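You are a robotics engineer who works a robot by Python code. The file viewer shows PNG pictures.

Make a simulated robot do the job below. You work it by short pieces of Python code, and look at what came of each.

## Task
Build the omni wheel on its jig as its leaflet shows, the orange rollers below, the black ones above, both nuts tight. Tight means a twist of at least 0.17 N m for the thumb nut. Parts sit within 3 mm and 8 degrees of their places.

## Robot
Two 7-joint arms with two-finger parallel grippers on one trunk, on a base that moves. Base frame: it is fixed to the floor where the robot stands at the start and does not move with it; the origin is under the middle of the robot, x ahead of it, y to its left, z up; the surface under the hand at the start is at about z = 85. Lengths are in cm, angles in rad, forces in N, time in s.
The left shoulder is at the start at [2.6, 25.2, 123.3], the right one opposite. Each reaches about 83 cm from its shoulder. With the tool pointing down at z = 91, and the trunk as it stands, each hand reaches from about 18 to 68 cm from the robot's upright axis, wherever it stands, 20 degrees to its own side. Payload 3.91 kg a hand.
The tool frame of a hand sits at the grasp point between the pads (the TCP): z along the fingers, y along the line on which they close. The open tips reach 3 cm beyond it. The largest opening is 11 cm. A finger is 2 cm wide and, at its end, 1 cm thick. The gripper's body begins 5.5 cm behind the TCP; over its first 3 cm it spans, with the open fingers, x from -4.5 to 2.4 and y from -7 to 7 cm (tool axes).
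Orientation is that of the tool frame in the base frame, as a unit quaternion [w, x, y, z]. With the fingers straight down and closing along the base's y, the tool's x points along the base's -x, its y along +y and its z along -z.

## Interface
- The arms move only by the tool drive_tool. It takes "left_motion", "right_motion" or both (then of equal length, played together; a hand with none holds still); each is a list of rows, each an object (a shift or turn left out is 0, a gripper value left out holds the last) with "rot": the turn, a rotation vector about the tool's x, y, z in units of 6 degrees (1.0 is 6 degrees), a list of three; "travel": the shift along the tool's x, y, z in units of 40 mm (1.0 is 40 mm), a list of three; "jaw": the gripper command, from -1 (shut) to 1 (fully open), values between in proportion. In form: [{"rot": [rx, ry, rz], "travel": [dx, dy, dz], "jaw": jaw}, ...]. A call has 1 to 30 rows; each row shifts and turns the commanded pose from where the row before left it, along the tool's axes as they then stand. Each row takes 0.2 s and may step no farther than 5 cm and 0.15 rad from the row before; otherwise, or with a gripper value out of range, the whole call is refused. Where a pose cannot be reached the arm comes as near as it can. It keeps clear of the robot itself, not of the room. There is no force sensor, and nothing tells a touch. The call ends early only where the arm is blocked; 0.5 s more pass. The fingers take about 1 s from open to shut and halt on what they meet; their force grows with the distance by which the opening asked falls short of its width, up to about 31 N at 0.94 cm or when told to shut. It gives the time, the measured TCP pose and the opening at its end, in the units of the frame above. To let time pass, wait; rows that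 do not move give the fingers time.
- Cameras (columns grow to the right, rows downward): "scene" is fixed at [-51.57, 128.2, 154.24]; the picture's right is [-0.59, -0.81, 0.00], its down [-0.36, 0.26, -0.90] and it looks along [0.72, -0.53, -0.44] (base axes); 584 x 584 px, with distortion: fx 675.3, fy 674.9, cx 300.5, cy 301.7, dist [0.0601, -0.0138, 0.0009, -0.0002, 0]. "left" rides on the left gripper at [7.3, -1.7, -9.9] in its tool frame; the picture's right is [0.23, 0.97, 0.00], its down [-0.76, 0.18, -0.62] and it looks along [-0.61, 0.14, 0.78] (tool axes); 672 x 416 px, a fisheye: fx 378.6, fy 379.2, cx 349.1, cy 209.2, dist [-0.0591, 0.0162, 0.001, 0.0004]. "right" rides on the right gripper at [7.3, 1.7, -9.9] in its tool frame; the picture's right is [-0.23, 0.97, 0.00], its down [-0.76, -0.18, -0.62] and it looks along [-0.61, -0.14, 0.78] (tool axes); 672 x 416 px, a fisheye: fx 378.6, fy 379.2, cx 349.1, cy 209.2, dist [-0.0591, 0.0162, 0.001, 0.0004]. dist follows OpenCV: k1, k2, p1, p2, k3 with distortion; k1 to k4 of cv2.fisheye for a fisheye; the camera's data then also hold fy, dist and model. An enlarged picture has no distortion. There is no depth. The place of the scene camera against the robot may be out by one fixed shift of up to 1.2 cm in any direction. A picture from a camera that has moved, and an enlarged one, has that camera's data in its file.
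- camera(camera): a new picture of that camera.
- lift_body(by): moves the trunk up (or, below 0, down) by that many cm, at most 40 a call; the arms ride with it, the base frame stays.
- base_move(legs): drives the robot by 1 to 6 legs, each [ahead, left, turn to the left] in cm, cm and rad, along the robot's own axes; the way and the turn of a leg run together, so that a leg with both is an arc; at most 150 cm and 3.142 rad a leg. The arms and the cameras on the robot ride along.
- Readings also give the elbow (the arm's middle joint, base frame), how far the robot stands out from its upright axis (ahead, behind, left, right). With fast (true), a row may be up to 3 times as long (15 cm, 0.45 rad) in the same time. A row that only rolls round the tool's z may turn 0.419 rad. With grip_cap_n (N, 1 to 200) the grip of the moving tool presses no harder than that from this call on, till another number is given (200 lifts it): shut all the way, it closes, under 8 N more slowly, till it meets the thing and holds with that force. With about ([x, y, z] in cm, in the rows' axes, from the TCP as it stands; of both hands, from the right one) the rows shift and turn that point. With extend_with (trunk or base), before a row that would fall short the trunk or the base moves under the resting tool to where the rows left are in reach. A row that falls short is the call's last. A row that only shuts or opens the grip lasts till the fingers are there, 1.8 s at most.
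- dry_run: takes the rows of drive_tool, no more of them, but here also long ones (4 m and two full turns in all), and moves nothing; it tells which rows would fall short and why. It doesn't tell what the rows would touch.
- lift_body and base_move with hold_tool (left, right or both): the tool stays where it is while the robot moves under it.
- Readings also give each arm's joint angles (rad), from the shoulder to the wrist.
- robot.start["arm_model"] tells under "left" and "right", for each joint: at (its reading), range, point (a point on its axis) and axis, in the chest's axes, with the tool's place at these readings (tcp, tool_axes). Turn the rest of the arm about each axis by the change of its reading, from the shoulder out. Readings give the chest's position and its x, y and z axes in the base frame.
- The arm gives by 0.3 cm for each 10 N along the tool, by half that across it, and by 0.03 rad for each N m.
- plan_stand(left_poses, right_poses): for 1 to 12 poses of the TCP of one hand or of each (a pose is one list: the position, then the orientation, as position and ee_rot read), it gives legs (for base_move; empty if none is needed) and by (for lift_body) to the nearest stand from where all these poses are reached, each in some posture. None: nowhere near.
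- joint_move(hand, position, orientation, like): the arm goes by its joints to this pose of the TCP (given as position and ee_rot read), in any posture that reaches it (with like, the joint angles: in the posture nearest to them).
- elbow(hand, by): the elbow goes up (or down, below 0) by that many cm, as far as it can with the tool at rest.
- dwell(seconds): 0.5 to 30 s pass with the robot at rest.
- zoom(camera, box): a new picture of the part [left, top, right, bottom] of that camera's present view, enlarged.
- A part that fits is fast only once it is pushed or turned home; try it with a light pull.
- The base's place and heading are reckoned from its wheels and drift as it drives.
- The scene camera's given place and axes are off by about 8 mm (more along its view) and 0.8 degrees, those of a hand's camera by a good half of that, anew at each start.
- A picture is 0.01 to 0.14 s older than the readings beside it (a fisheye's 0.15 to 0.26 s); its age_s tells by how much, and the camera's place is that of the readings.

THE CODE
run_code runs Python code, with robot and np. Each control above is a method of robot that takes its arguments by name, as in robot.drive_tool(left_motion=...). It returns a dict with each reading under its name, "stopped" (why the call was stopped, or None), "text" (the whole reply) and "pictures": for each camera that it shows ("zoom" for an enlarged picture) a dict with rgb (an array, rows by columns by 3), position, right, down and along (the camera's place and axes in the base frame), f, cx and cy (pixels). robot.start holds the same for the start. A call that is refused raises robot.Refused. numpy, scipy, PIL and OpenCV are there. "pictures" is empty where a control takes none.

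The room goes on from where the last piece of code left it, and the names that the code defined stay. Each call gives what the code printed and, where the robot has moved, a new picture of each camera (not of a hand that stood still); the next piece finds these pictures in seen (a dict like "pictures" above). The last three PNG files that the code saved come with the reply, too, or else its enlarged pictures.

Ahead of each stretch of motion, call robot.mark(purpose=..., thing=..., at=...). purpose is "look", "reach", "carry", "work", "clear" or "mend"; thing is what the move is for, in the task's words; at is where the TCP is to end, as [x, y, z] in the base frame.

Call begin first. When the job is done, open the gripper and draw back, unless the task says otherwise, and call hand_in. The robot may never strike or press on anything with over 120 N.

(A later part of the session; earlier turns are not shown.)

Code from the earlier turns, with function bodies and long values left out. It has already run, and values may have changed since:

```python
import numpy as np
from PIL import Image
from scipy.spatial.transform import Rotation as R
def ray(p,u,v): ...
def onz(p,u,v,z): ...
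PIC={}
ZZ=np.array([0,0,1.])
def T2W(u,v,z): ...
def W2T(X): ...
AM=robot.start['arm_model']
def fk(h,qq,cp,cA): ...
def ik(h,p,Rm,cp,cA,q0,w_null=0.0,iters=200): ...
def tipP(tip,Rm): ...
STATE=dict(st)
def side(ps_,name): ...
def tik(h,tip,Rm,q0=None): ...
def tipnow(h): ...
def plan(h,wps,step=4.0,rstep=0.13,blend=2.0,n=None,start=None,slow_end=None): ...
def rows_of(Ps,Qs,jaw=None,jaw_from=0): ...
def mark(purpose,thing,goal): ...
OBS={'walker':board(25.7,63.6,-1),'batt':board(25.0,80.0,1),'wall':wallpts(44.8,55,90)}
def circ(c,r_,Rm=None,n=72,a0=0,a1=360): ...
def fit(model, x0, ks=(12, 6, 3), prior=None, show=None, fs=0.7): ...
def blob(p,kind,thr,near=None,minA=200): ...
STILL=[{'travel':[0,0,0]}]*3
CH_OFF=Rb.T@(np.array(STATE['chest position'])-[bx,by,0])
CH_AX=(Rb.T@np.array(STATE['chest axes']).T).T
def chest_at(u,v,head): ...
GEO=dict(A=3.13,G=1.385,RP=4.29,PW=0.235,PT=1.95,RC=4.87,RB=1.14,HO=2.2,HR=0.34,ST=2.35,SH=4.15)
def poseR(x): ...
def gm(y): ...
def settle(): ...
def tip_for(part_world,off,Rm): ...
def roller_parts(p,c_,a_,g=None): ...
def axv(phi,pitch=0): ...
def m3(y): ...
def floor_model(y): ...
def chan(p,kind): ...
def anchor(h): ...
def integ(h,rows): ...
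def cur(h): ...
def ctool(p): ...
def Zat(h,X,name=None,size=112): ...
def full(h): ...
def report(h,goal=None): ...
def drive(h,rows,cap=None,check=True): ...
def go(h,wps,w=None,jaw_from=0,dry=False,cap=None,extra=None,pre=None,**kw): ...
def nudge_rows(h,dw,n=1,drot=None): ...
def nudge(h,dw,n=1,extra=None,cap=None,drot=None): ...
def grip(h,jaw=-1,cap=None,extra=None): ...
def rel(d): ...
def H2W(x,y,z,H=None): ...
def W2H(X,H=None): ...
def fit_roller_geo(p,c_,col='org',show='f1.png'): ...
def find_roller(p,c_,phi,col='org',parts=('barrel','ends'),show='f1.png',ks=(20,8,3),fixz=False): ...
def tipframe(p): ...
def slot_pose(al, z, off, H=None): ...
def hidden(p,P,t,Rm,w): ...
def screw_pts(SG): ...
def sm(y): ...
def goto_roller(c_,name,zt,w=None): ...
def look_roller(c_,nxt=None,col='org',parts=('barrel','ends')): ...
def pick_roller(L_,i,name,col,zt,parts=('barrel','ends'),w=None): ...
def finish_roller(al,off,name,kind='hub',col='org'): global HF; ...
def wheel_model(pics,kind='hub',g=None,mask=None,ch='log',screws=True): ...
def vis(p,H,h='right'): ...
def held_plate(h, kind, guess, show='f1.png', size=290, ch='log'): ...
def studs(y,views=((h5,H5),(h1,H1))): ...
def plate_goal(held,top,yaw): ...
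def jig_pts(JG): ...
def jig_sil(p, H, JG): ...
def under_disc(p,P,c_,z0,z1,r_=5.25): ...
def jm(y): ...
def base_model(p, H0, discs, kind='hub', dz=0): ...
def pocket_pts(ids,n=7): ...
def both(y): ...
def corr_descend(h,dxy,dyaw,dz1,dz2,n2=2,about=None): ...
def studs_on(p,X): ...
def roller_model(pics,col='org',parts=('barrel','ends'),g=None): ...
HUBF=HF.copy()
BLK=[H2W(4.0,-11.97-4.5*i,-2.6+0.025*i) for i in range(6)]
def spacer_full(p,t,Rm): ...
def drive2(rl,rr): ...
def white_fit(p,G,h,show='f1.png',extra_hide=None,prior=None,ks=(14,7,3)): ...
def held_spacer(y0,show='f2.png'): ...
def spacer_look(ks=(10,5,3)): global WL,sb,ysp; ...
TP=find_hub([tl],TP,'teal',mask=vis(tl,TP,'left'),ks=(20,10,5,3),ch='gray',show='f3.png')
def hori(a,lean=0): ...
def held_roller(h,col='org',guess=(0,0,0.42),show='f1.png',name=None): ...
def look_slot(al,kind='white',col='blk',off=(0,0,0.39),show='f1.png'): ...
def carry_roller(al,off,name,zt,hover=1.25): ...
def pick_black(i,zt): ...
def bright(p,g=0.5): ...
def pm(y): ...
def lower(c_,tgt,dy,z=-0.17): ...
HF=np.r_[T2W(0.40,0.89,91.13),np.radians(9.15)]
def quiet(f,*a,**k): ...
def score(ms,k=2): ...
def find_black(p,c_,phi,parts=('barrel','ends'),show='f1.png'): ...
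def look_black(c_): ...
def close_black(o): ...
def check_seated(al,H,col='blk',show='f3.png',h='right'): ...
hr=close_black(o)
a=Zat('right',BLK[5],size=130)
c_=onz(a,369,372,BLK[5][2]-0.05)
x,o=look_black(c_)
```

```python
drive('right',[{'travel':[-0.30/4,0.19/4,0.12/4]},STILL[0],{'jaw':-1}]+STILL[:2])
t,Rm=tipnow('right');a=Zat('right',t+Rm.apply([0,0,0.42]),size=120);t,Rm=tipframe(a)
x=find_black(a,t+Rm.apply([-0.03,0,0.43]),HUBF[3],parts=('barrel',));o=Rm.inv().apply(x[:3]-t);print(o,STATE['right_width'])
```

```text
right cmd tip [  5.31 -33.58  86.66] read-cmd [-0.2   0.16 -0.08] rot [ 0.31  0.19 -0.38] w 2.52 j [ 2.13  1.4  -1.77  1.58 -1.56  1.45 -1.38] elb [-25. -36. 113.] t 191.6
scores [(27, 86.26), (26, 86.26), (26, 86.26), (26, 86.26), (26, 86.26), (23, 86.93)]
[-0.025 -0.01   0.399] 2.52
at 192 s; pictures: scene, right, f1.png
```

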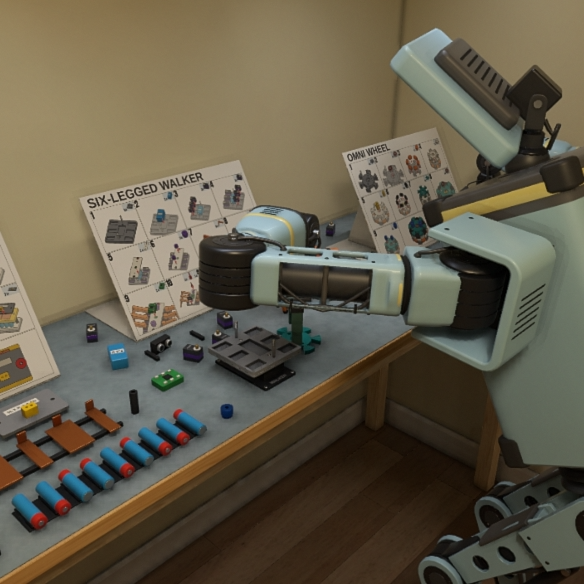

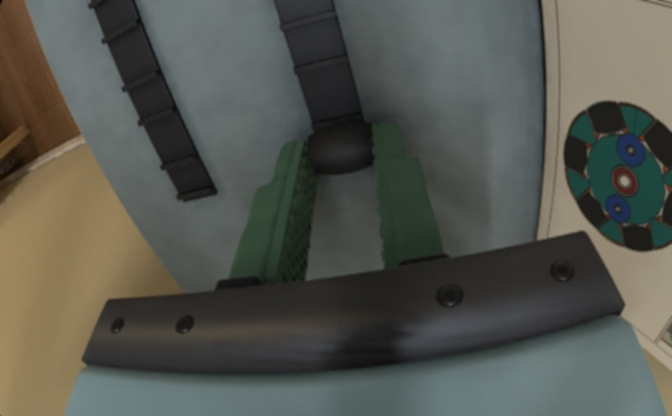

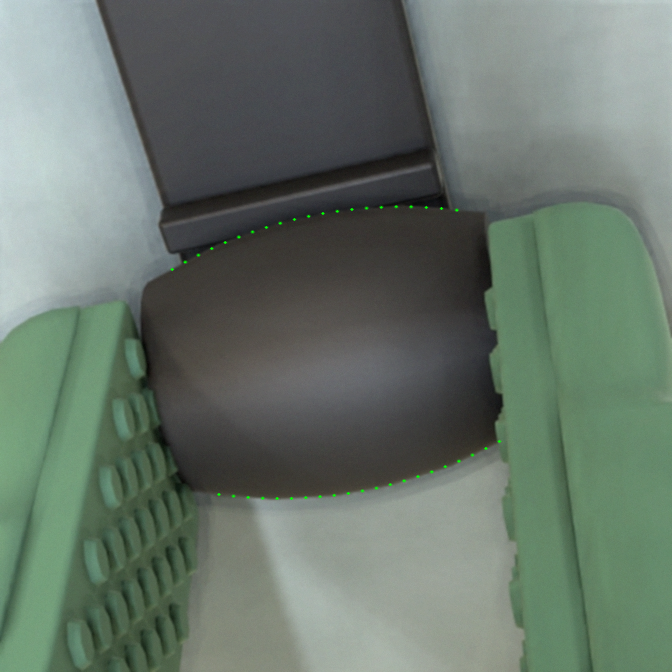

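```python
hr=np.array([o[0],0,o[2]])
carry_roller(300,hr,'black roller',3.0,hover=1.4)
LS=look_slot(300,off=hr)
for a_ in(-30,):
    for z in(3.5,1.0):
        g=(HF[:3]+z*ZZ,hori(a_));tL,RL=tipnow('left')
        p0_,R0_=cur('left');x=tik('left',*g)
```

```text
right cmd tip [ 2.5  -2.81 92.91] read-cmd [-0.12  0.09  0.09] rot [ 0.15  0.05 -0.41] w 2.52 j [ 2.29  0.96 -1.74  2.11 -1.45  1.52 -0.92] elb [-13. -30. 116.] t 194.3
fit n 168 inl 162 mad 0.24
white [ 0.509  0.921 91.123] 9.1
fit n 53 inl 53 mad 0.24
held x,z,yaw [-0.027  0.396] -0.17
roller - slot (radial,tang,z) [-0.044 -0.105  1.389] yaw -0.36
left 0.017 [ 2.2  -0.37 -1.57  1.13 -1.44  1.56 -2.17] elbow [ -5.2  31.6 115.9] wrist [  0.3   1.3 116.6]
left 0.015 [ 2.13 -0.37 -1.57  1.14 -1.51  1.56 -2.16] elbow [ -5.   31.6 113.8] wrist [  0.3   1.2 114.1]
at 195 s; pictures: scene, right, f1.png, f2.png
```

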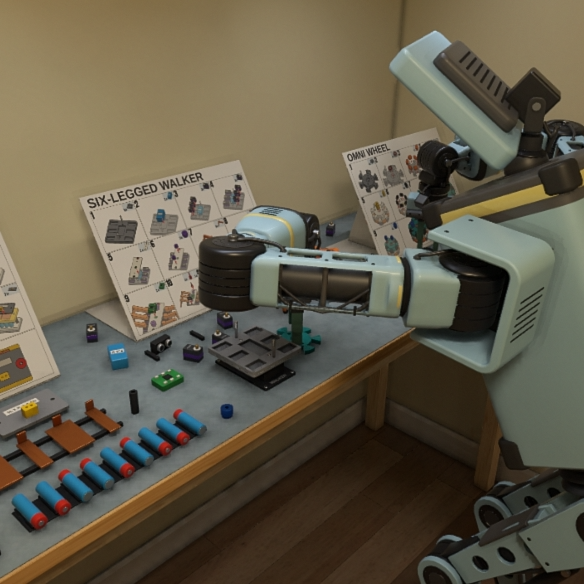

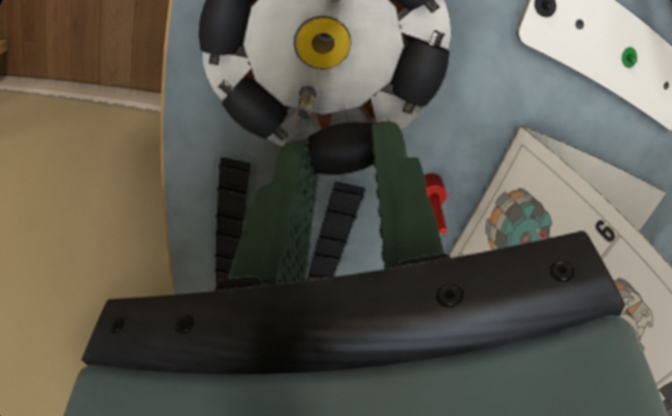

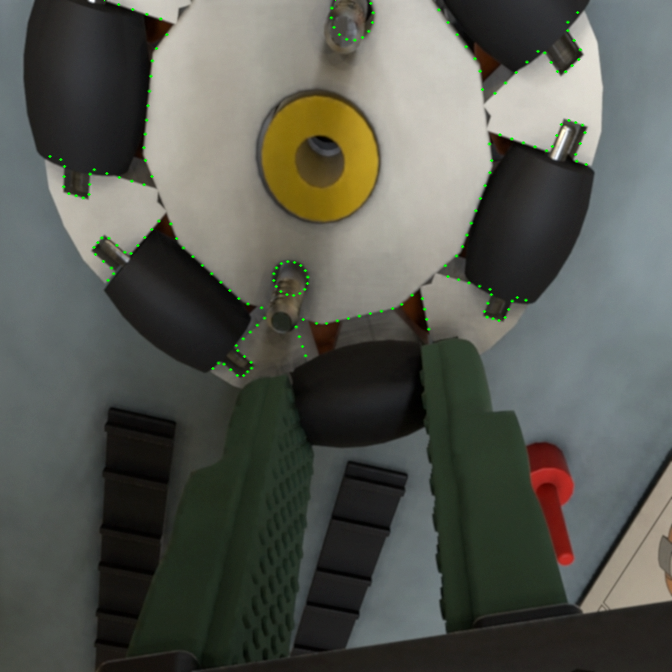

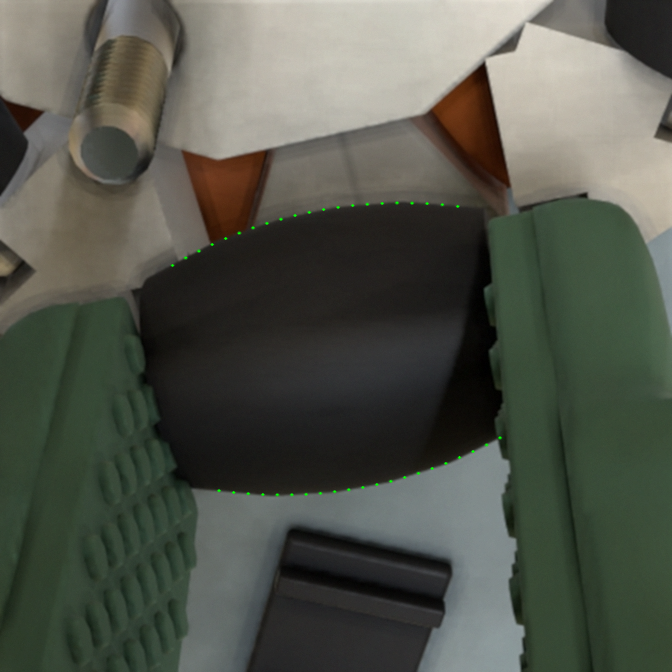

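```python
import inspect
finish_roller(300,hr,'black roller','white','blk')
print(W2T(tipnow('right')[0]))
```

```text
right cmd tip [ 2.61 -2.8  91.35] read-cmd [-0.01  0.14  0.14] rot [ 0.05  0.1  -0.41] w 2.52 j [ 2.25  0.96 -1.75  2.11 -1.49  1.49 -0.93] elb [-13. -29. 115.] t 195.7
fit n 150 inl 136 mad 0.25
white [ 0.462  0.888 91.134] 9.21
fit n 39 inl 39 mad 0.25
held x,z,yaw [-0.017  0.383] -0.15
roller - slot (radial,tang,z) [-0.016  0.049 -0.167] yaw 0.05
right cmd tip [ 2.61 -2.8  91.35] read-cmd [-0.01  0.15  0.17] rot [ 0.15  0.05 -0.41] w 3.2 j [ 2.25  0.96 -1.75  2.11 -1.49  1.49 -0.93] elb [-13. -30. 115.] t 197.2
fit n 57 inl 50 mad 0.33
seated 300 [ 0.077  0.016 -0.16 ]
[ 2.612 -2.798 91.349]
at 197 s; pictures: scene, right, f2.png, f3.png
```

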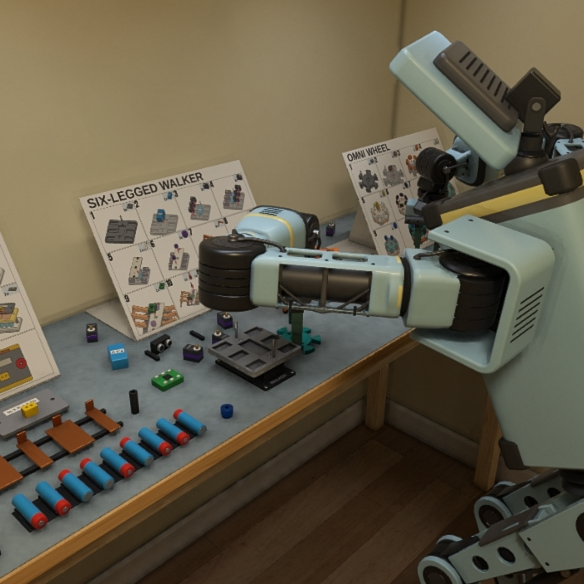

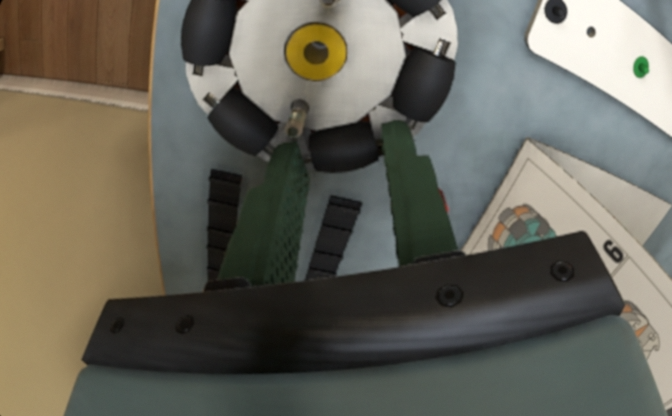

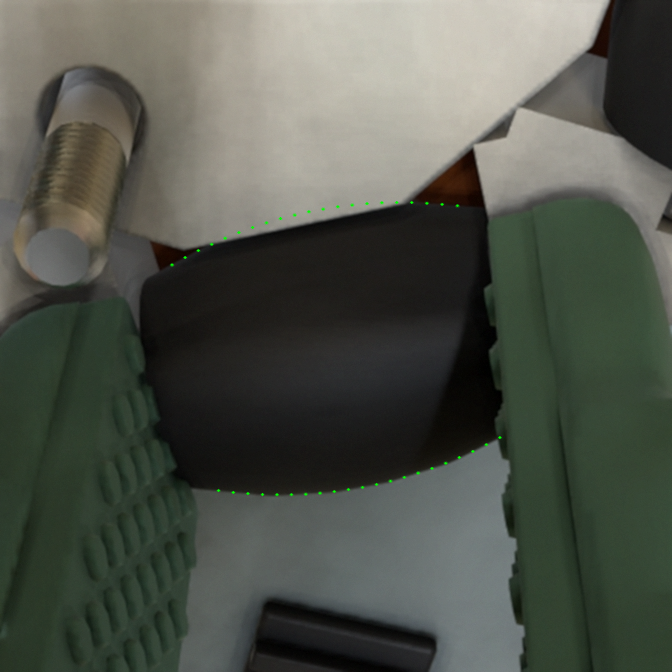

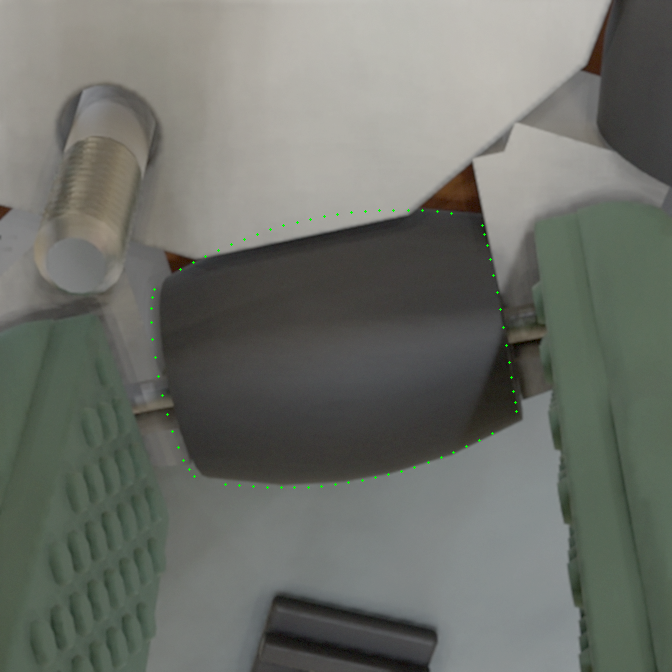

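```python
import os
print(sorted(f for f in os.listdir('.') if f.endswith('.png')))
p=full('left');Image.fromarray(p['rgb']).save('a1.png')
print(W2T(tipnow('left')[0]),W2T(TP[:3]),np.degrees(TP[3:]),STATE['left_width'],STATE['robot x, y, heading'],STATE['stands out'],STATE['chest position'],STATE['trunk travel left (down, up)'])
print(GEO)
```

```text
['f1.png', 'f2.png', 'f3.png', 'full.png', 'g.png', 'l.png', 'r.png', 'r1.png', 'r2.png', 's.png', 's2.png', 'y.png']
[ 3.722 40.396 87.005] [ 3.626 40.346 85.88 ] [88.551] 7.39 [1.14, 30.39, 0.184] [51.2, 29.7, 53.5, 57.6] [5.62, 31.24, 112.91] [-38.5, 12.9]
{'A': 3.139, 'G': 1.375, 'RP': 4.3, 'PW': 0.235, 'PT': 1.955, 'RC': 4.87, 'RB': 1.15, 'HO': 2.2, 'HR': 0.33, 'ST': 2.35, 'SH': 4.15, 'white': {'A': 3.139, 'G': 1.375, 'RP': 4.3, 'PW': 0.235, 'PT': 1.955, 'RC': 4.87, 'RB': 1.142, 'HO': 2.2, 'HR': 0.353, 'ST': 2.35, 'SH': 4.15}, 'teal': {'A': 3.139, 'G': 1.375, 'RP': 4.3, 'PW': 0.235, 'PT': 1.955, 'RC': 4.87, 'RB': 1.142, 'HO': 2.2, 'HR': 0.353, 'ST': 2.35, 'SH': 4.15}}
at 197 s; pictures: a1.png
```

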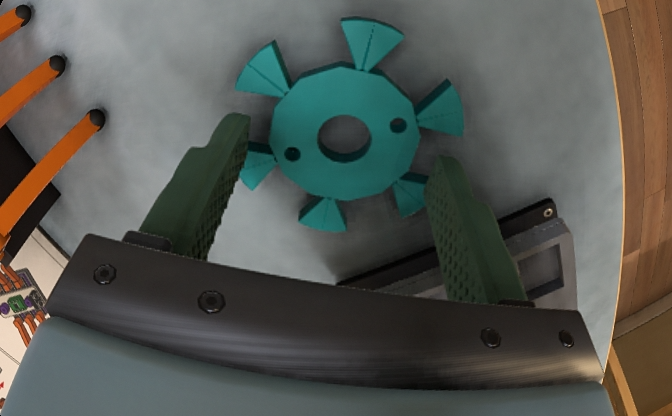

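```python
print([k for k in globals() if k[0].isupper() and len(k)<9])
print(np.round(AM['left']['range'],2).tolist(),np.round(AM['right']['range'],2).tolist(),CH_OFF)
print(STATE["left joints allow a turn about the tool's z of"])
ps=robot.camera(camera='scene')['pictures']['scene'];print({k:v for k,v in ps.items() if k!='rgb'})
z=robot.zoom(camera='scene',box=[330,330,584,584])['pictures']['zoom'];Image.fromarray(bright(z,0.6)).save('a1.png')
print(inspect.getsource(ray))
print(robot.start['stands out'])
```

```text
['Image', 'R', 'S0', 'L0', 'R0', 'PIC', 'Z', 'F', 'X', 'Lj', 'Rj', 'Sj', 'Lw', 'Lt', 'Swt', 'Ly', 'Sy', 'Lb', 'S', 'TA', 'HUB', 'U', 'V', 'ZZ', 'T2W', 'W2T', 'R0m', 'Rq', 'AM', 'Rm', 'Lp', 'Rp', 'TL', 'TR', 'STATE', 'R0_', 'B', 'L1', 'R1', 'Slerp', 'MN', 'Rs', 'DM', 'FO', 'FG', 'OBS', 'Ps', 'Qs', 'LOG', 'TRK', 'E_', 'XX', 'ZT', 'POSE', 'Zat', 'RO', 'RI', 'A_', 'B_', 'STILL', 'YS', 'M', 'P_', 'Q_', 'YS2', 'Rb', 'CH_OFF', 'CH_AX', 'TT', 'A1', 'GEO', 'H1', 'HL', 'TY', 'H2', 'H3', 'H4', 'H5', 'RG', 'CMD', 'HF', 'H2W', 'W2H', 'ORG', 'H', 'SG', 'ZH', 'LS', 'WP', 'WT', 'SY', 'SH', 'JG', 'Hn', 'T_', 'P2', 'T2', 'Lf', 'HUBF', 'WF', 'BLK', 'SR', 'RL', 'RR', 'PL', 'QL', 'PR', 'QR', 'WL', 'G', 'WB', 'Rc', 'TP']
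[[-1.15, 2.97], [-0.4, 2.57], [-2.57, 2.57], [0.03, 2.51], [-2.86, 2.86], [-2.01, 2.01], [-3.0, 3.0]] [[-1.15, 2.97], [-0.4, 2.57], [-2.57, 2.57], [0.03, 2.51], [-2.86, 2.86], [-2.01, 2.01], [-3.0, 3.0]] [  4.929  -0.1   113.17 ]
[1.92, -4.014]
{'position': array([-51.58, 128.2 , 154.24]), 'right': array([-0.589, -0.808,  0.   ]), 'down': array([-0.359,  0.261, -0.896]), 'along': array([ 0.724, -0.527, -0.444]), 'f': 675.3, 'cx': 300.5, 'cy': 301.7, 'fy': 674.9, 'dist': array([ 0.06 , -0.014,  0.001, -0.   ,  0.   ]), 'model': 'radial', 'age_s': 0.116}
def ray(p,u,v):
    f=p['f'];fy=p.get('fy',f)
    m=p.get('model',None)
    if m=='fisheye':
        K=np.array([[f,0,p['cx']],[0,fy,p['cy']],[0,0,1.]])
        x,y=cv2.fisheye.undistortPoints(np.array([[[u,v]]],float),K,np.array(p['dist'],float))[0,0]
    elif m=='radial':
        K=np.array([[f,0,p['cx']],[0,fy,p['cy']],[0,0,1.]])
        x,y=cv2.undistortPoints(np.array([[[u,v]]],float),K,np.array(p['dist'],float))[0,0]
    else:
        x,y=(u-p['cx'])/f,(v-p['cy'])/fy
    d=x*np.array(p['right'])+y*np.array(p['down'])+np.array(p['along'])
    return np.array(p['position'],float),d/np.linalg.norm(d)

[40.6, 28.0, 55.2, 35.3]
at 197 s; pictures: a1.png
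```

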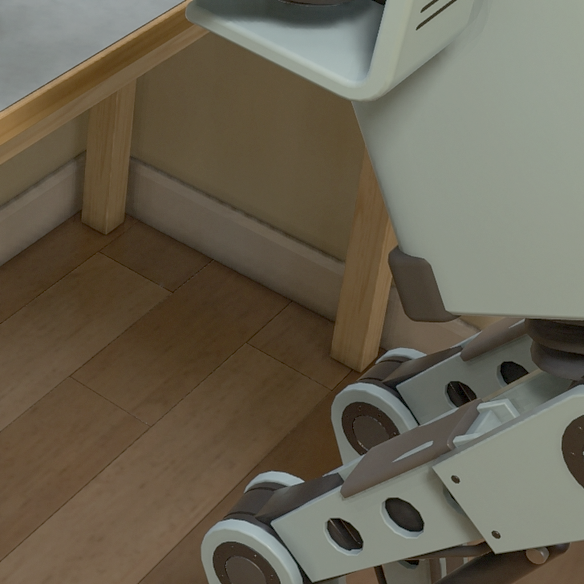

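```python
print('leg',W2T(onz(z,333,357,0)),W2T(onz(z,362,374,0)),'rear',W2T(onz(z,105,233,0)),'skirting',W2T(onz(z,230,275,0)))
def onv(p,u,v,vv):
    o,d=ray(p,u,v);oo=W2T(o);dd=W2T(o+d)-oo;return oo+dd*(vv-oo[1])/dd[1]
print('knees',onv(z,203,545,20.6+14),onv(z,333,410,20.6-9),'belly',onv(z,390,255,20.6+10),onv(z,412,318,20.6+10),onv(z,352,102,20.6+13),'shoulder',onv(z,188,15,20.6+24))
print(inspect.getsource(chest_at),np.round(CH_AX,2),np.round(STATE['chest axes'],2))
print(W2T(STATE['chest position']),W2T(np.r_[STATE['robot x, y, heading'][:2],0]))
print(np.round(AM['left']['point'],1).tolist())
```

```text
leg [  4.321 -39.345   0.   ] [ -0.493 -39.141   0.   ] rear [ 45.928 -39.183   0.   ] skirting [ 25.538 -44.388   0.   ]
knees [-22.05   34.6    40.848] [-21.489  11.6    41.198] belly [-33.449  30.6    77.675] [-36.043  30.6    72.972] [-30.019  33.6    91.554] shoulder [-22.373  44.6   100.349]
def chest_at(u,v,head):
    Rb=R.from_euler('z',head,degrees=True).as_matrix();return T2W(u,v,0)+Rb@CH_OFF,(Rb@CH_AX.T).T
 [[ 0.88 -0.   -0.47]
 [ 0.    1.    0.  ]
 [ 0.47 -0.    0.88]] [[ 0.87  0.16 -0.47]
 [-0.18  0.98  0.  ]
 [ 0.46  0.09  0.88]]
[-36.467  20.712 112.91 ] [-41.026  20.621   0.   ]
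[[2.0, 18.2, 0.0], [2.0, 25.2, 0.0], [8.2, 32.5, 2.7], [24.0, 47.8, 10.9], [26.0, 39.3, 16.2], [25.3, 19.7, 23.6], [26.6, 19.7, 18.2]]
at 197 s; pictures: none, as the robot has not moved
```

```python
def ikt(h,tip,Rm,cp,cA,q0):
    p,M=tipP(tip,Rm);x,e=ik(h,p,M,cp,cA,q0);pts=fk(h,x,cp,cA)[2]
    return x,e,pts
ql=np.array(STATE['left_joint angles']);print(ql,STATE['right_joint angles'])
TT=[('teal',T2W(0.42,0.9,92),hori(-30)),('brg',T2W(31.4,3.9,85.1),hori(-30)),('nut1',T2W(39.5,-0.1,85.3),hori(-10,7)),('nut2',T2W(-4.6,65.9,85.3),hori(60))]
for st in [(-36,14,-25),(-32,14,-25),(-32,17,-30),(-31,20,-30),(-31,12,-20),(-32,20,-35)]:
    cp,cA=chest_at(st[0],st[1],st[2]+9.6);print(st)
    for n,tip,Rm in TT:
        x,e,pts=ikt('left',tip,Rm,cp,cA,ql)
        print('  ',n,round(e,3),np.round(x,2),'elb',W2T(pts[3]).round(0),'d',np.linalg.norm(pts[5]-pts[1]).round(1),'sh',W2T(pts[1]).round(0))
```

```text
[ 2.136  0.784 -1.752  2.012 -1.576  1.428 -1.087] [2.253, 0.962, -1.751, 2.11, -1.491, 1.492, -0.932]
(-36, 14, -25)
   teal 0.0 [ 2.19  0.37 -1.64  2.05 -1.48  1.49 -1.55] elb [ 14.  29. 116.] d 38.5 sh [-19.  34. 112.]
   brg 0.0 [ 2.03  0.38 -1.7   0.99 -1.52  1.44 -2.6 ] elb [ 14.  29. 111.] d 59.1 sh [-19.  34. 112.]
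   nut1 0.063 [ 1.99 -0.01 -1.68  0.19 -1.54  1.32 -2.66] elb [  9.  17. 110.] d 64.3 sh [-19.  34. 112.]
   nut2 0.0 [ 1.68  2.54 -1.73  2.16 -1.5   1.09 -2.06] elb [-32.  63. 121.] d 35.6 sh [-19.  34. 112.]
(-32, 14, -25)
   teal 0.0 [ 2.19  0.31 -1.63  2.12 -1.48  1.49 -1.41] elb [ 17.  27. 116.] d 36.6 sh [-15.  34. 112.]
   brg 0.0 [ 2.05  0.45 -1.71  1.23 -1.53  1.43 -2.44] elb [ 18.  31. 111.] d 55.7 sh [-15.  34. 112.]
   nut1 0.0 [ 2.03  0.2  -1.72  0.69 -1.56  1.36 -2.36] elb [ 16.  23. 111.] d 62.2 sh [-15.  34. 112.]
   nut2 0.0 [ 1.04  2.54 -1.77  2.21 -1.09  0.48 -2.36] elb [-19.  59. 134.] d 34.1 sh [-15.  34. 112.]
(-32, 17, -30)
   teal 0.0 [ 2.19  0.33 -1.64  2.09 -1.47  1.49 -1.37] elb [ 18.  26. 116.] d 37.3 sh [-14.  35. 112.]
   brg 0.0 [ 2.05  0.52 -1.72  1.27 -1.53  1.42 -2.38] elb [ 20.  32. 112.] d 55.2 sh [-14.  35. 112.]
   nut1 0.0 [ 2.03  0.28 -1.72  0.76 -1.57  1.36 -2.28] elb [ 18.  24. 111.] d 61.7 sh [-14.  35. 112.]
   nut2 0.0 [ 0.78  2.54 -1.88  2.28 -0.49  0.23 -2.9 ] elb [-10.  58. 137.] d 32.2 sh [-14.  35. 112.]
(-31, 20, -30)
   teal 0.0 [ 2.19  0.23 -1.63  2.   -1.47  1.49 -1.37] elb [ 18.  26. 116.] d 39.7 sh [-13.  38. 112.]
   brg 0.0 [ 2.05  0.43 -1.71  1.2  -1.53  1.43 -2.36] elb [ 20.  32. 111.] d 56.2 sh [-13.  38. 112.]
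   nut1 0.0 [ 2.03  0.18 -1.72  0.64 -1.56  1.37 -2.3 ] elb [ 18.  24. 111.] d 62.6 sh [-13.  38. 112.]
   nut2 0.024 [ 0.69  2.54 -1.86  2.39 -0.39  0.13 -2.97] elb [ -7.  60. 137.] d 29.1 sh [-13.  38. 112.]
(-31, 12, -20)
   teal 0.0 [ 2.19  0.25 -1.63  2.13 -1.48  1.49 -1.43] elb [ 16.  27. 116.] d 36.4 sh [-16.  33. 112.]
   brg 0.0 [ 2.05  0.37 -1.71  1.21 -1.53  1.43 -2.46] elb [ 17.  31. 111.] d 56.1 sh [-16.  33. 112.]
   nut1 0.0 [ 2.02  0.1  -1.71  0.65 -1.56  1.36 -2.39] elb [ 15.  22. 111.] d 62.6 sh [-16.  33. 112.]
   nut2 0.0 [ 1.58  2.54 -1.72  2.18 -1.47  1.   -2.15] elb [-30.  61. 124.] d 34.9 sh [-16.  33. 112.]
(-32, 20, -35)
   teal 0.0 [ 2.19  0.35 -1.64  2.07 -1.47  1.49 -1.33] elb [ 19.  25. 116.] d 38.0 sh [-12.  37. 112.]
   brg 0.0 [ 2.06  0.58 -1.72  1.29 -1.53  1.42 -2.33] elb [ 21.  33. 112.] d 54.7 sh [-12.  37. 112.]
   nut1 0.0 [ 2.04  0.36 -1.73  0.81 -1.57  1.36 -2.23] elb [ 19.  25. 111.] d 61.2 sh [-12.  37. 112.]
   nut2 0.058 [ 0.74  2.54 -1.98  2.34 -0.4   0.15 -2.97] elb [ -6.  58. 137.] d 30.5 sh [-12.  37. 112.]
at 197 s; pictures: none, as the robot has not moved
```

```python
z2=robot.zoom(camera='scene',box=[60,110,360,410])['pictures']['zoom'];Image.fromarray(bright(z2,0.7)).save('a1.png')
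def onu(p,u,v,uu):
    o,d=ray(p,u,v);oo=W2T(o);dd=W2T(o+d)-oo;return oo+dd*(uu-oo[0])/dd[0]
print('BL',W2T(onz(ps,135,338,85)),'TL',W2T(onz(ps,80,197,111.5)),'TR',W2T(onz(ps,240,160,111.5)),'omni TL',W2T(onz(ps,341,152,111.5)),'nut2',W2T(onz(ps,227,410,85.7)))
print({k:(W2T(v[0]).round(1),W2T(v[-1]).round(1)) for k,v in OBS.items()})
print([k for k in PIC])
```

```text
BL [33.644 62.123 85.   ] TL [ 49.788  61.21  111.5  ] TR [ 49.113  18.458 111.5  ] omni TL [ 36.639  -4.94  111.5  ] nut2 [-0.374 65.905 85.7  ]
{'walker': (array([25.7, 63.6, 85.3]), array([ 40.5,  23.6, 111.8])), 'batt': (array([25. , 80. , 85.3]), array([ 39.8, 120. , 111.8])), 'wall': (array([44.8, 55. , 85. ]), array([ 44.8,  89.3, 134.7]))}
['L0jig', 'R0jig', 'S0jig', 'R0or0', 'L0or0', 'S0or0', 'L0b1', 'L0yel', 'S0yel', 'L0white', 'L0teal', 'S0wt', 'LfA0', 'LfB0', 'RfA0', 'RfB0', 'R1cor', 'L1cor', 'R2b', 'RfA1', 'RfB1', 'R3b', 'R3y', 'R3s', 'R4b', 'R4y', 'R5b', 'R5s', 'R6b', 'R6s', 'R7b', 'R8b', 'R9b', 'L2y', 'LfA1', 'LfB1', 'L3y', 'L4y', 'L5y', 'R10h', 'L10h', 'R11h', 'R11b', 'R12h', 'R12b', 'L12h', 'R13h', 'R13b', 'L13h', 'R14h', 'R14b', 'R15r', 'R15r1', 'R16r', 'L20w', 'R21w', 'R22w', 'R23h', 'L23h', 'R23h2', 'R23h3', 'R24h3', 'L24h', 'R25s', 'R26s', 'L26h', 'L27w', 'R28k', 'L29t']
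at 197 s; pictures: a1.png
```

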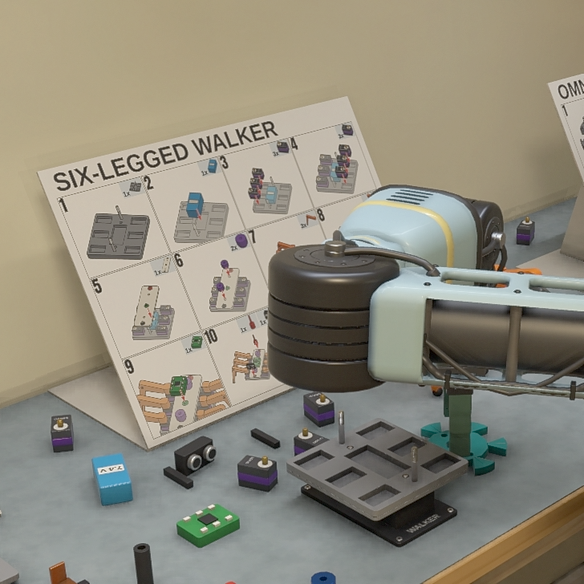

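```python
t,Rm=tipnow('left');ty=np.arctan2(*Rm.apply([0,1,0])[1::-1])
hd,xx=held_plate('left','teal',((0.098,0.043,1.125),TP[3]-ty),show='f1.png')
print(np.degrees(ty),np.degrees(hd[1]))
pr=full('right')
print(W2T(STATE['left_elbow']),W2T(STATE['right_elbow']))
side([PIC['R1cor'],PIC['L1cor']],'a1.png')
TT=[('teal',T2W(0.42,0.9,92),hori(-30)),('brg',T2W(31.4,3.9,85.1),hori(-30)),('nut1',T2W(39.5,-0.1,85.3),hori(-35,5)),('stud',T2W(0.42,-1.45,92.3),hori(0))]
for st in [(-37,28,-60),(-38,28,-55)]:
    cp,cA=chest_at(st[0],st[1],st[2]+9.6);print(st)
    for n,tip,Rm in TT:
        x,e,pts=ikt('left',tip,Rm,cp,cA,ql)
        print('  ',n,round(e,3),np.round(x,2),'elb',W2T(pts[3]).round(0),'d',np.linalg.norm(pts[5]-pts[1]).round(1),'sh',W2T(pts[1]).round(0))
```

```text
fit n 223 inl 213 mad 0.34
fit n 223 inl 212 mad 0.27
teal [ 3.615 40.351 85.869] [88.514 -0.208 -0.16 ]
held [0.101 0.054 1.136] yaw -59.64 tilt [-0.21 -0.16]
148.32841185798702 -59.64140237392721
[ -9.761  67.97  113.13 ] [-12.591 -29.767 115.25 ]
(-37, 28, -60)
   teal 0.0 [ 2.22  0.83 -1.7   2.14 -1.49  1.51 -1.3 ] elb [ 20.  25. 116.] d 36.0 sh [-12.  35. 112.]
   brg 0.0 [ 2.08  1.08 -1.76  1.37 -1.53  1.41 -2.32] elb [ 21.  33. 112.] d 53.4 sh [-12.  35. 112.]
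   nut1 0.0 [ 2.04  0.87 -1.72  0.89 -1.52  1.35 -2.67] elb [ 20.  26. 111.] d 60.4 sh [-12.  35. 112.]
   stud 0.0 [ 2.23  0.77 -1.7   2.06 -1.47  1.5  -0.81] elb [ 19.  23. 116.] d 38.3 sh [-12.  35. 112.]
(-38, 28, -55)
   teal 0.0 [ 2.21  0.72 -1.69  2.04 -1.48  1.5  -1.38] elb [ 18.  26. 116.] d 38.7 sh [-14.  37. 112.]
   brg 0.0 [ 2.06  0.9  -1.74  1.21 -1.51  1.42 -2.38] elb [ 19.  32. 112.] d 56.0 sh [-14.  37. 112.]
   nut1 0.0 [ 2.01  0.63 -1.68  0.59 -1.5   1.37 -2.82] elb [ 17.  23. 110.] d 63.0 sh [-14.  37. 112.]
   stud 0.0 [ 2.22  0.66 -1.69  1.95 -1.47  1.5  -0.89] elb [ 17.  24. 116.] d 40.9 sh [-14.  37. 112.]
at 197 s; pictures: f1.png, a1.png
```

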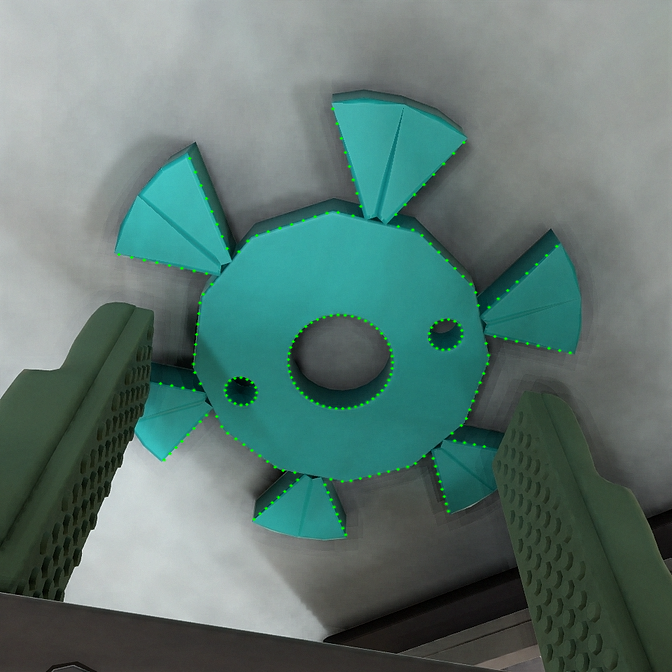

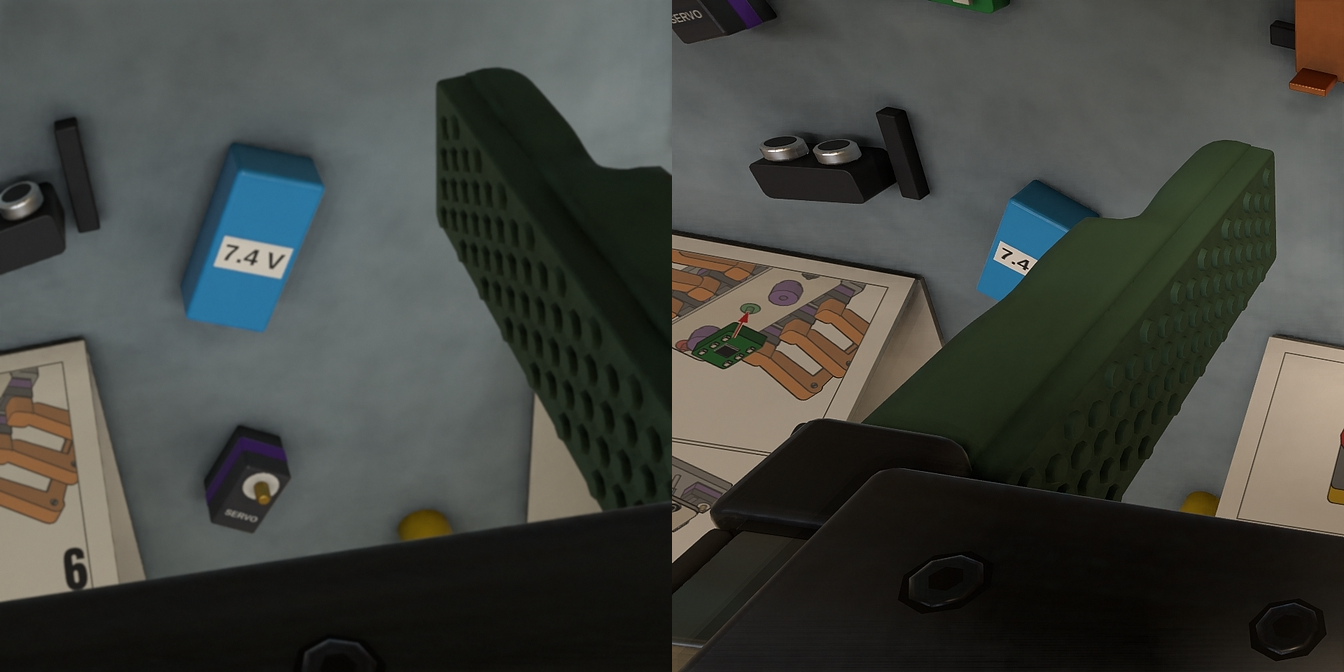

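```python
print('skirting',W2T(onz(pr,10,76,0)),W2T(onz(pr,140,89,0)))
t,Rm=tipnow('left');d=Rm.apply([hd[0][0],hd[0][1],0]);dyaw=np.radians(np.degrees(hd[1])+60)
R1=R.from_euler('z',dyaw)*Rm;p0_=cur('left')[0];pa=t+np.r_[d[:2],0]-R1.apply([0,0,3])
dz=hd[0][2]+0.42
PL=np.array([p0_,pa-0.5*ZZ,pa-1.1*ZZ,pa-dz*ZZ]);RL=rows_of(PL,R.concatenate([Rm,R1,R1,R1]))
tr,Rr=tipnow('right');gr=(T2W(0.5,-1.0,101.5),Rr)
PR,QR=plan('right',[(tr+4*ZZ,Rr),gr]);RR=rows_of(PR,QR)
print(len(RR))
mark('reach','teal top plate',(t+np.r_[d[:2],-dz],R1))
drive2(RL,RR);settle()
hd,xx=held_plate('left','teal',((0,0,-0.42),np.radians(-60)),show='f1.png')
a=Zat('right',HF[:3],'R30w',size=230);Image.fromarray(bright(a,0.7)).save('a1.png')
Hr=white_fit(a,HF,'right',show='f2.png')
```

```text
skirting [-124.753  -49.999    0.   ] [-55.458 -47.488   0.   ]
5
left cmd tip [ 3.62 40.35 85.45] read-cmd [-0.19  0.01  0.06] rot [-0.41  0.03  0.13] w 7.39 j [ 2.11  0.78 -1.77  2.01 -1.61  1.4  -1.07] elb [-10.  68. 113.] t 198.6
right cmd tip [  0.5  -1.  101.5] read-cmd [0.   0.11 0.01] rot [ 0.21 -0.1  -0.41] w 3.2 j [ 2.44  0.92 -1.64  2.11 -1.25  1.65 -0.87] elb [-13. -29. 120.] t 198.6
fit n 217 inl 205 mad 0.26
fit n 217 inl 205 mad 0.26
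teal [ 3.646 40.359 85.875] [88.523 -0.077 -0.082]
held [-0.022 -0.021 -0.426] yaw -60.17 tilt [-0.08 -0.08]
fit n 286 inl 261 mad 0.27
white [ 0.385  0.813 91.155] 9.13
at 199 s; pictures: scene, right, left, f1.png, a1.png, f2.png
```

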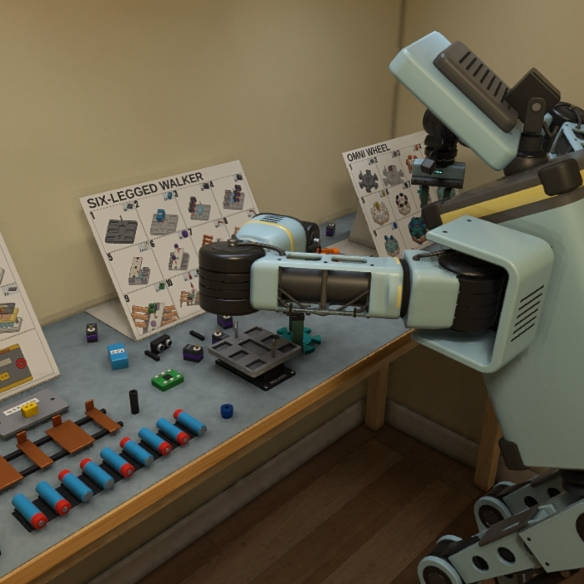

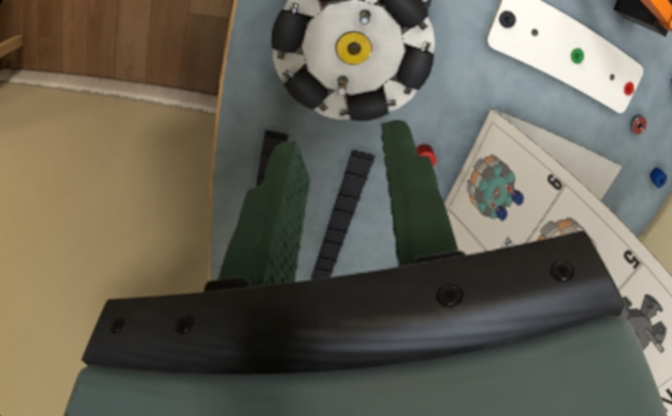

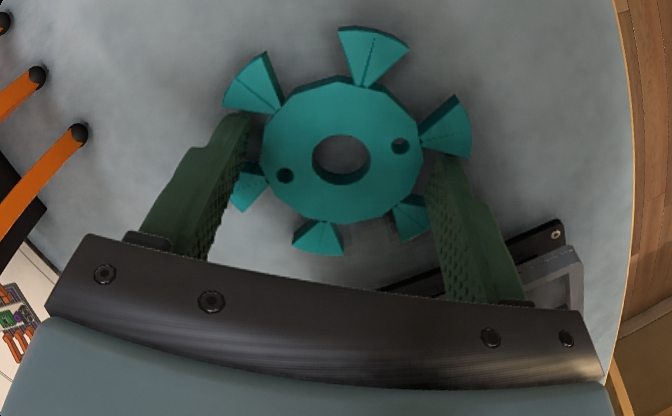

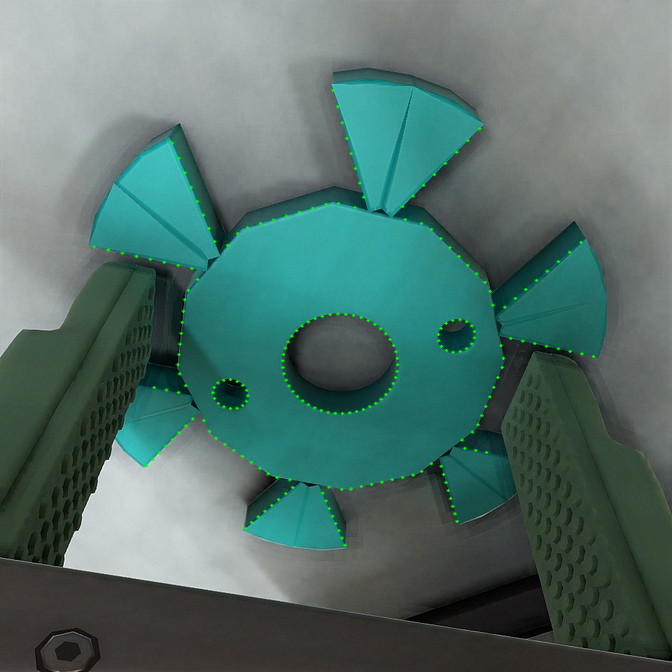

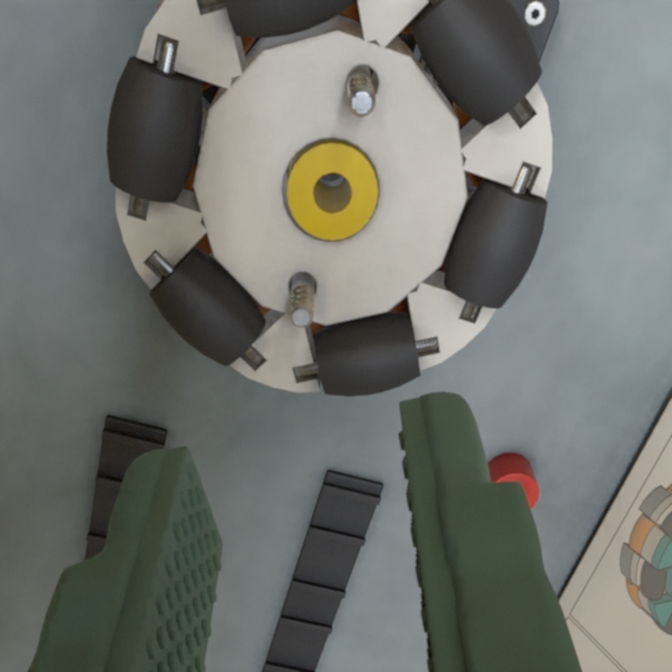

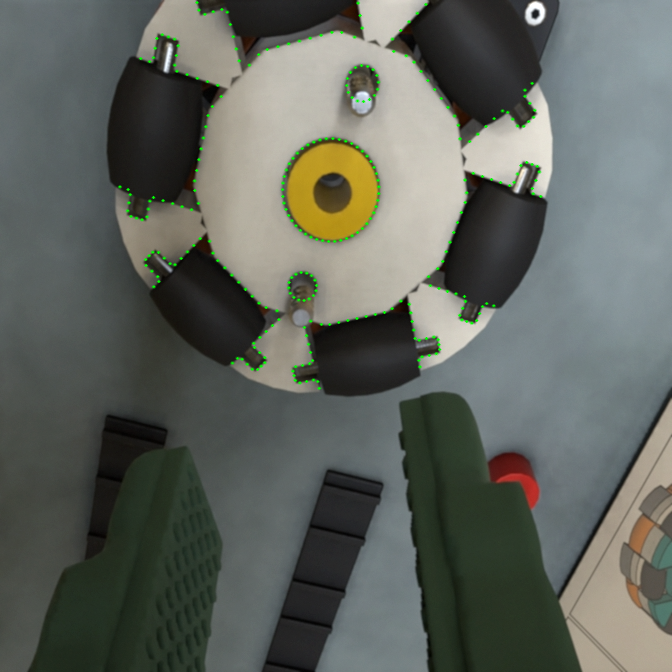

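```python
b=Zat('right',T2W(31.4,3.9,85.6),'R30b',size=112);n1=Zat('right',T2W(39.5,-0.1,85.7),'R30n',size=112);side([bright(b,0.7),bright(n1,0.7)],'a1.png')
uv,s_=blob(b,'red',25,minA=60);print('bearing',uv,W2T(onz(b,*uv,85.6)))
uv,s_=blob(n1,'blue',25,minA=60);print('nut',uv,W2T(onz(n1,*uv,85.7)))
a=Zat('right',HF[:3],'R30s',size=100)
y=fit(studs_on(a,Hr),[0,0,0,2.02],ks=(10,5,3));print('studs rel white',y.round(3),np.degrees(y[2]))
sp=fit(lambda y:[(a,*circ(H2W(y[0],y[1],0.14,Hr),y[2]),'org',0)],[0,0,1.1],ks=(8,4),show='f1.png');print('spacer',sp.round(3))
```

```text
bearing [391.  361.5] [31.465  4.062 85.6  ]
nut [532.5 347. ] [40.026  0.033 85.7  ]
fit n 40 inl 40 mad 0.25
studs rel white [-0.009 -0.067  0.017  1.938] 0.9685318859851785
fit n 72 inl 72 mad 0.08
spacer [0.043 0.016 1.072]
at 199 s; pictures: a1.png, f1.png
```

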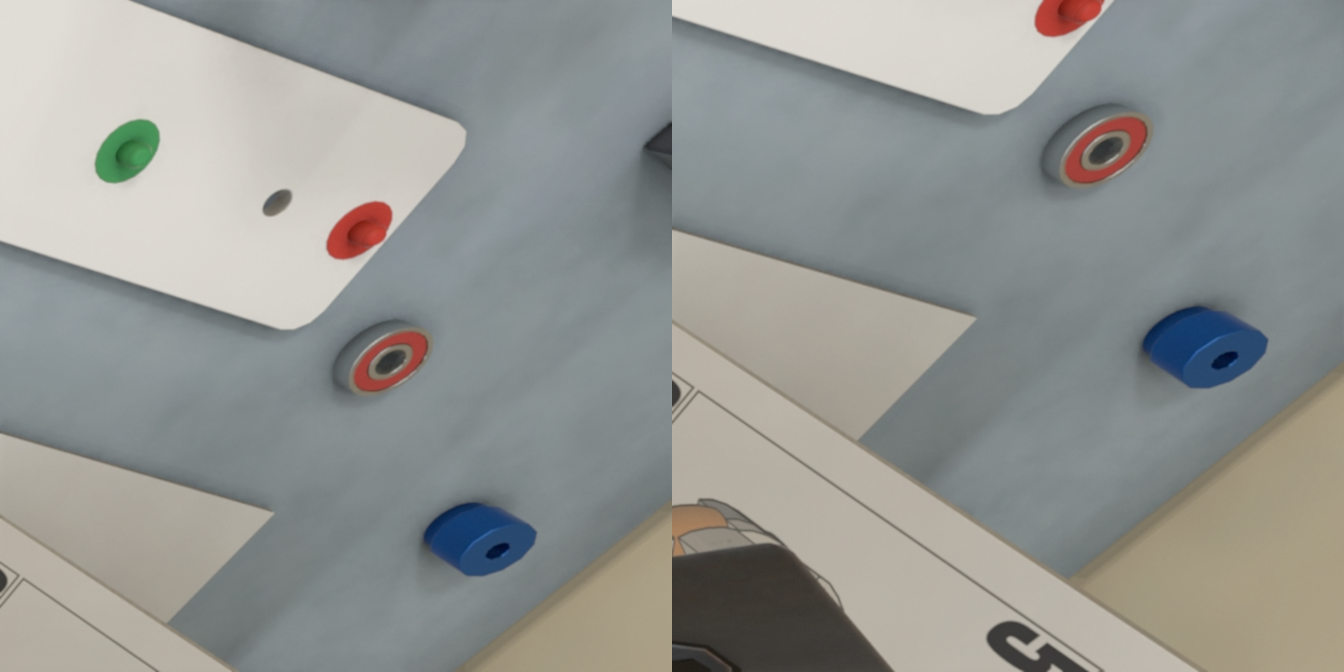

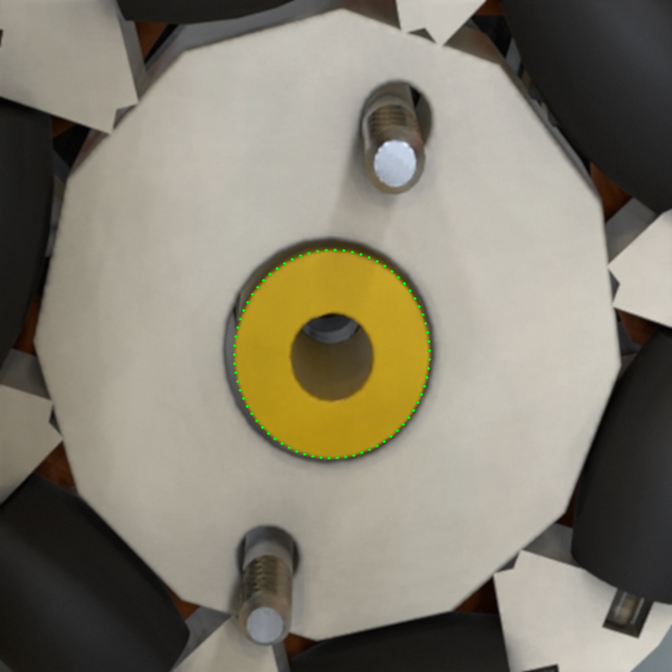

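```python
mark('reach','teal top plate',tipnow('left'))
grip('left',-1,cap=16)
t,Rm=tipnow('left')
print(STATE['left_width'])
# where the hand should be in the base's frame so that the base's turn brings it over the wheel
A2=(-37,28,-60)
def ride(X,Rm,st):
    x0,y0,t0=STATE['robot x, y, heading'];b=T2W(st[0],st[1],0);th=np.radians(st[2]+9.6);Rz=R.from_euler('z',th-t0)
    return np.r_[b[:2],0]+Rz.apply(X-np.r_[x0,y0,0]),Rz*Rm
def unride(X,Rm,st):
    x0,y0,t0=STATE['robot x, y, heading'];b=T2W(st[0],st[1],0);th=np.radians(st[2]+9.6);Rz=R.from_euler('z',t0-th)
    return np.r_[x0,y0,0]+Rz.apply(X-np.r_[b[:2],0]),Rz*Rm
g=unride(T2W(0.42,0.9,98),hori(-30),A2);print(W2T(g[0]),np.degrees((g[1]*Rm.inv()).as_rotvec()))
print('right after turn',W2T(ride(tipnow('right')[0],Rm,A2)[0]))
mark('carry','teal top plate',g)
go('left',[(t+9*ZZ,Rm),g],blend=3,extra=STILL[:1]);settle()
hd,xx=held_plate('left','teal',((0,0,-0.42),np.radians(-60)),show='f1.png')
```

```text
left cmd tip [ 3.62 40.35 85.45] read-cmd [-0.19 -0.    0.06] rot [-0.41  0.03  0.13] w 6.25 j [ 2.11  0.78 -1.77  2.01 -1.61  1.4  -1.07] elb [-10.  68. 112.] t 200.2
6.25
[ 0.838 40.168 98.   ] [  0.      0.    -17.386]
right after turn [-35.731 -18.8   101.5  ]
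left cmd tip [ 0.84 40.17 98.  ] read-cmd [-0.01  0.04  0.08] rot [0.07 0.15 0.17] w 6.25 j [ 2.31  0.81 -1.6   2.09 -1.35  1.62 -1.32] elb [-11.  68. 118.] t 202.1
fit n 191 inl 180 mad 0.25
fit n 192 inl 179 mad 0.27
teal [ 0.863 40.161 98.439] [71.228  0.119  0.084]
held [-0.017 -0.02  -0.439] yaw -60.12 tilt [0.12 0.08]
at 203 s; pictures: scene, left, f1.png
```

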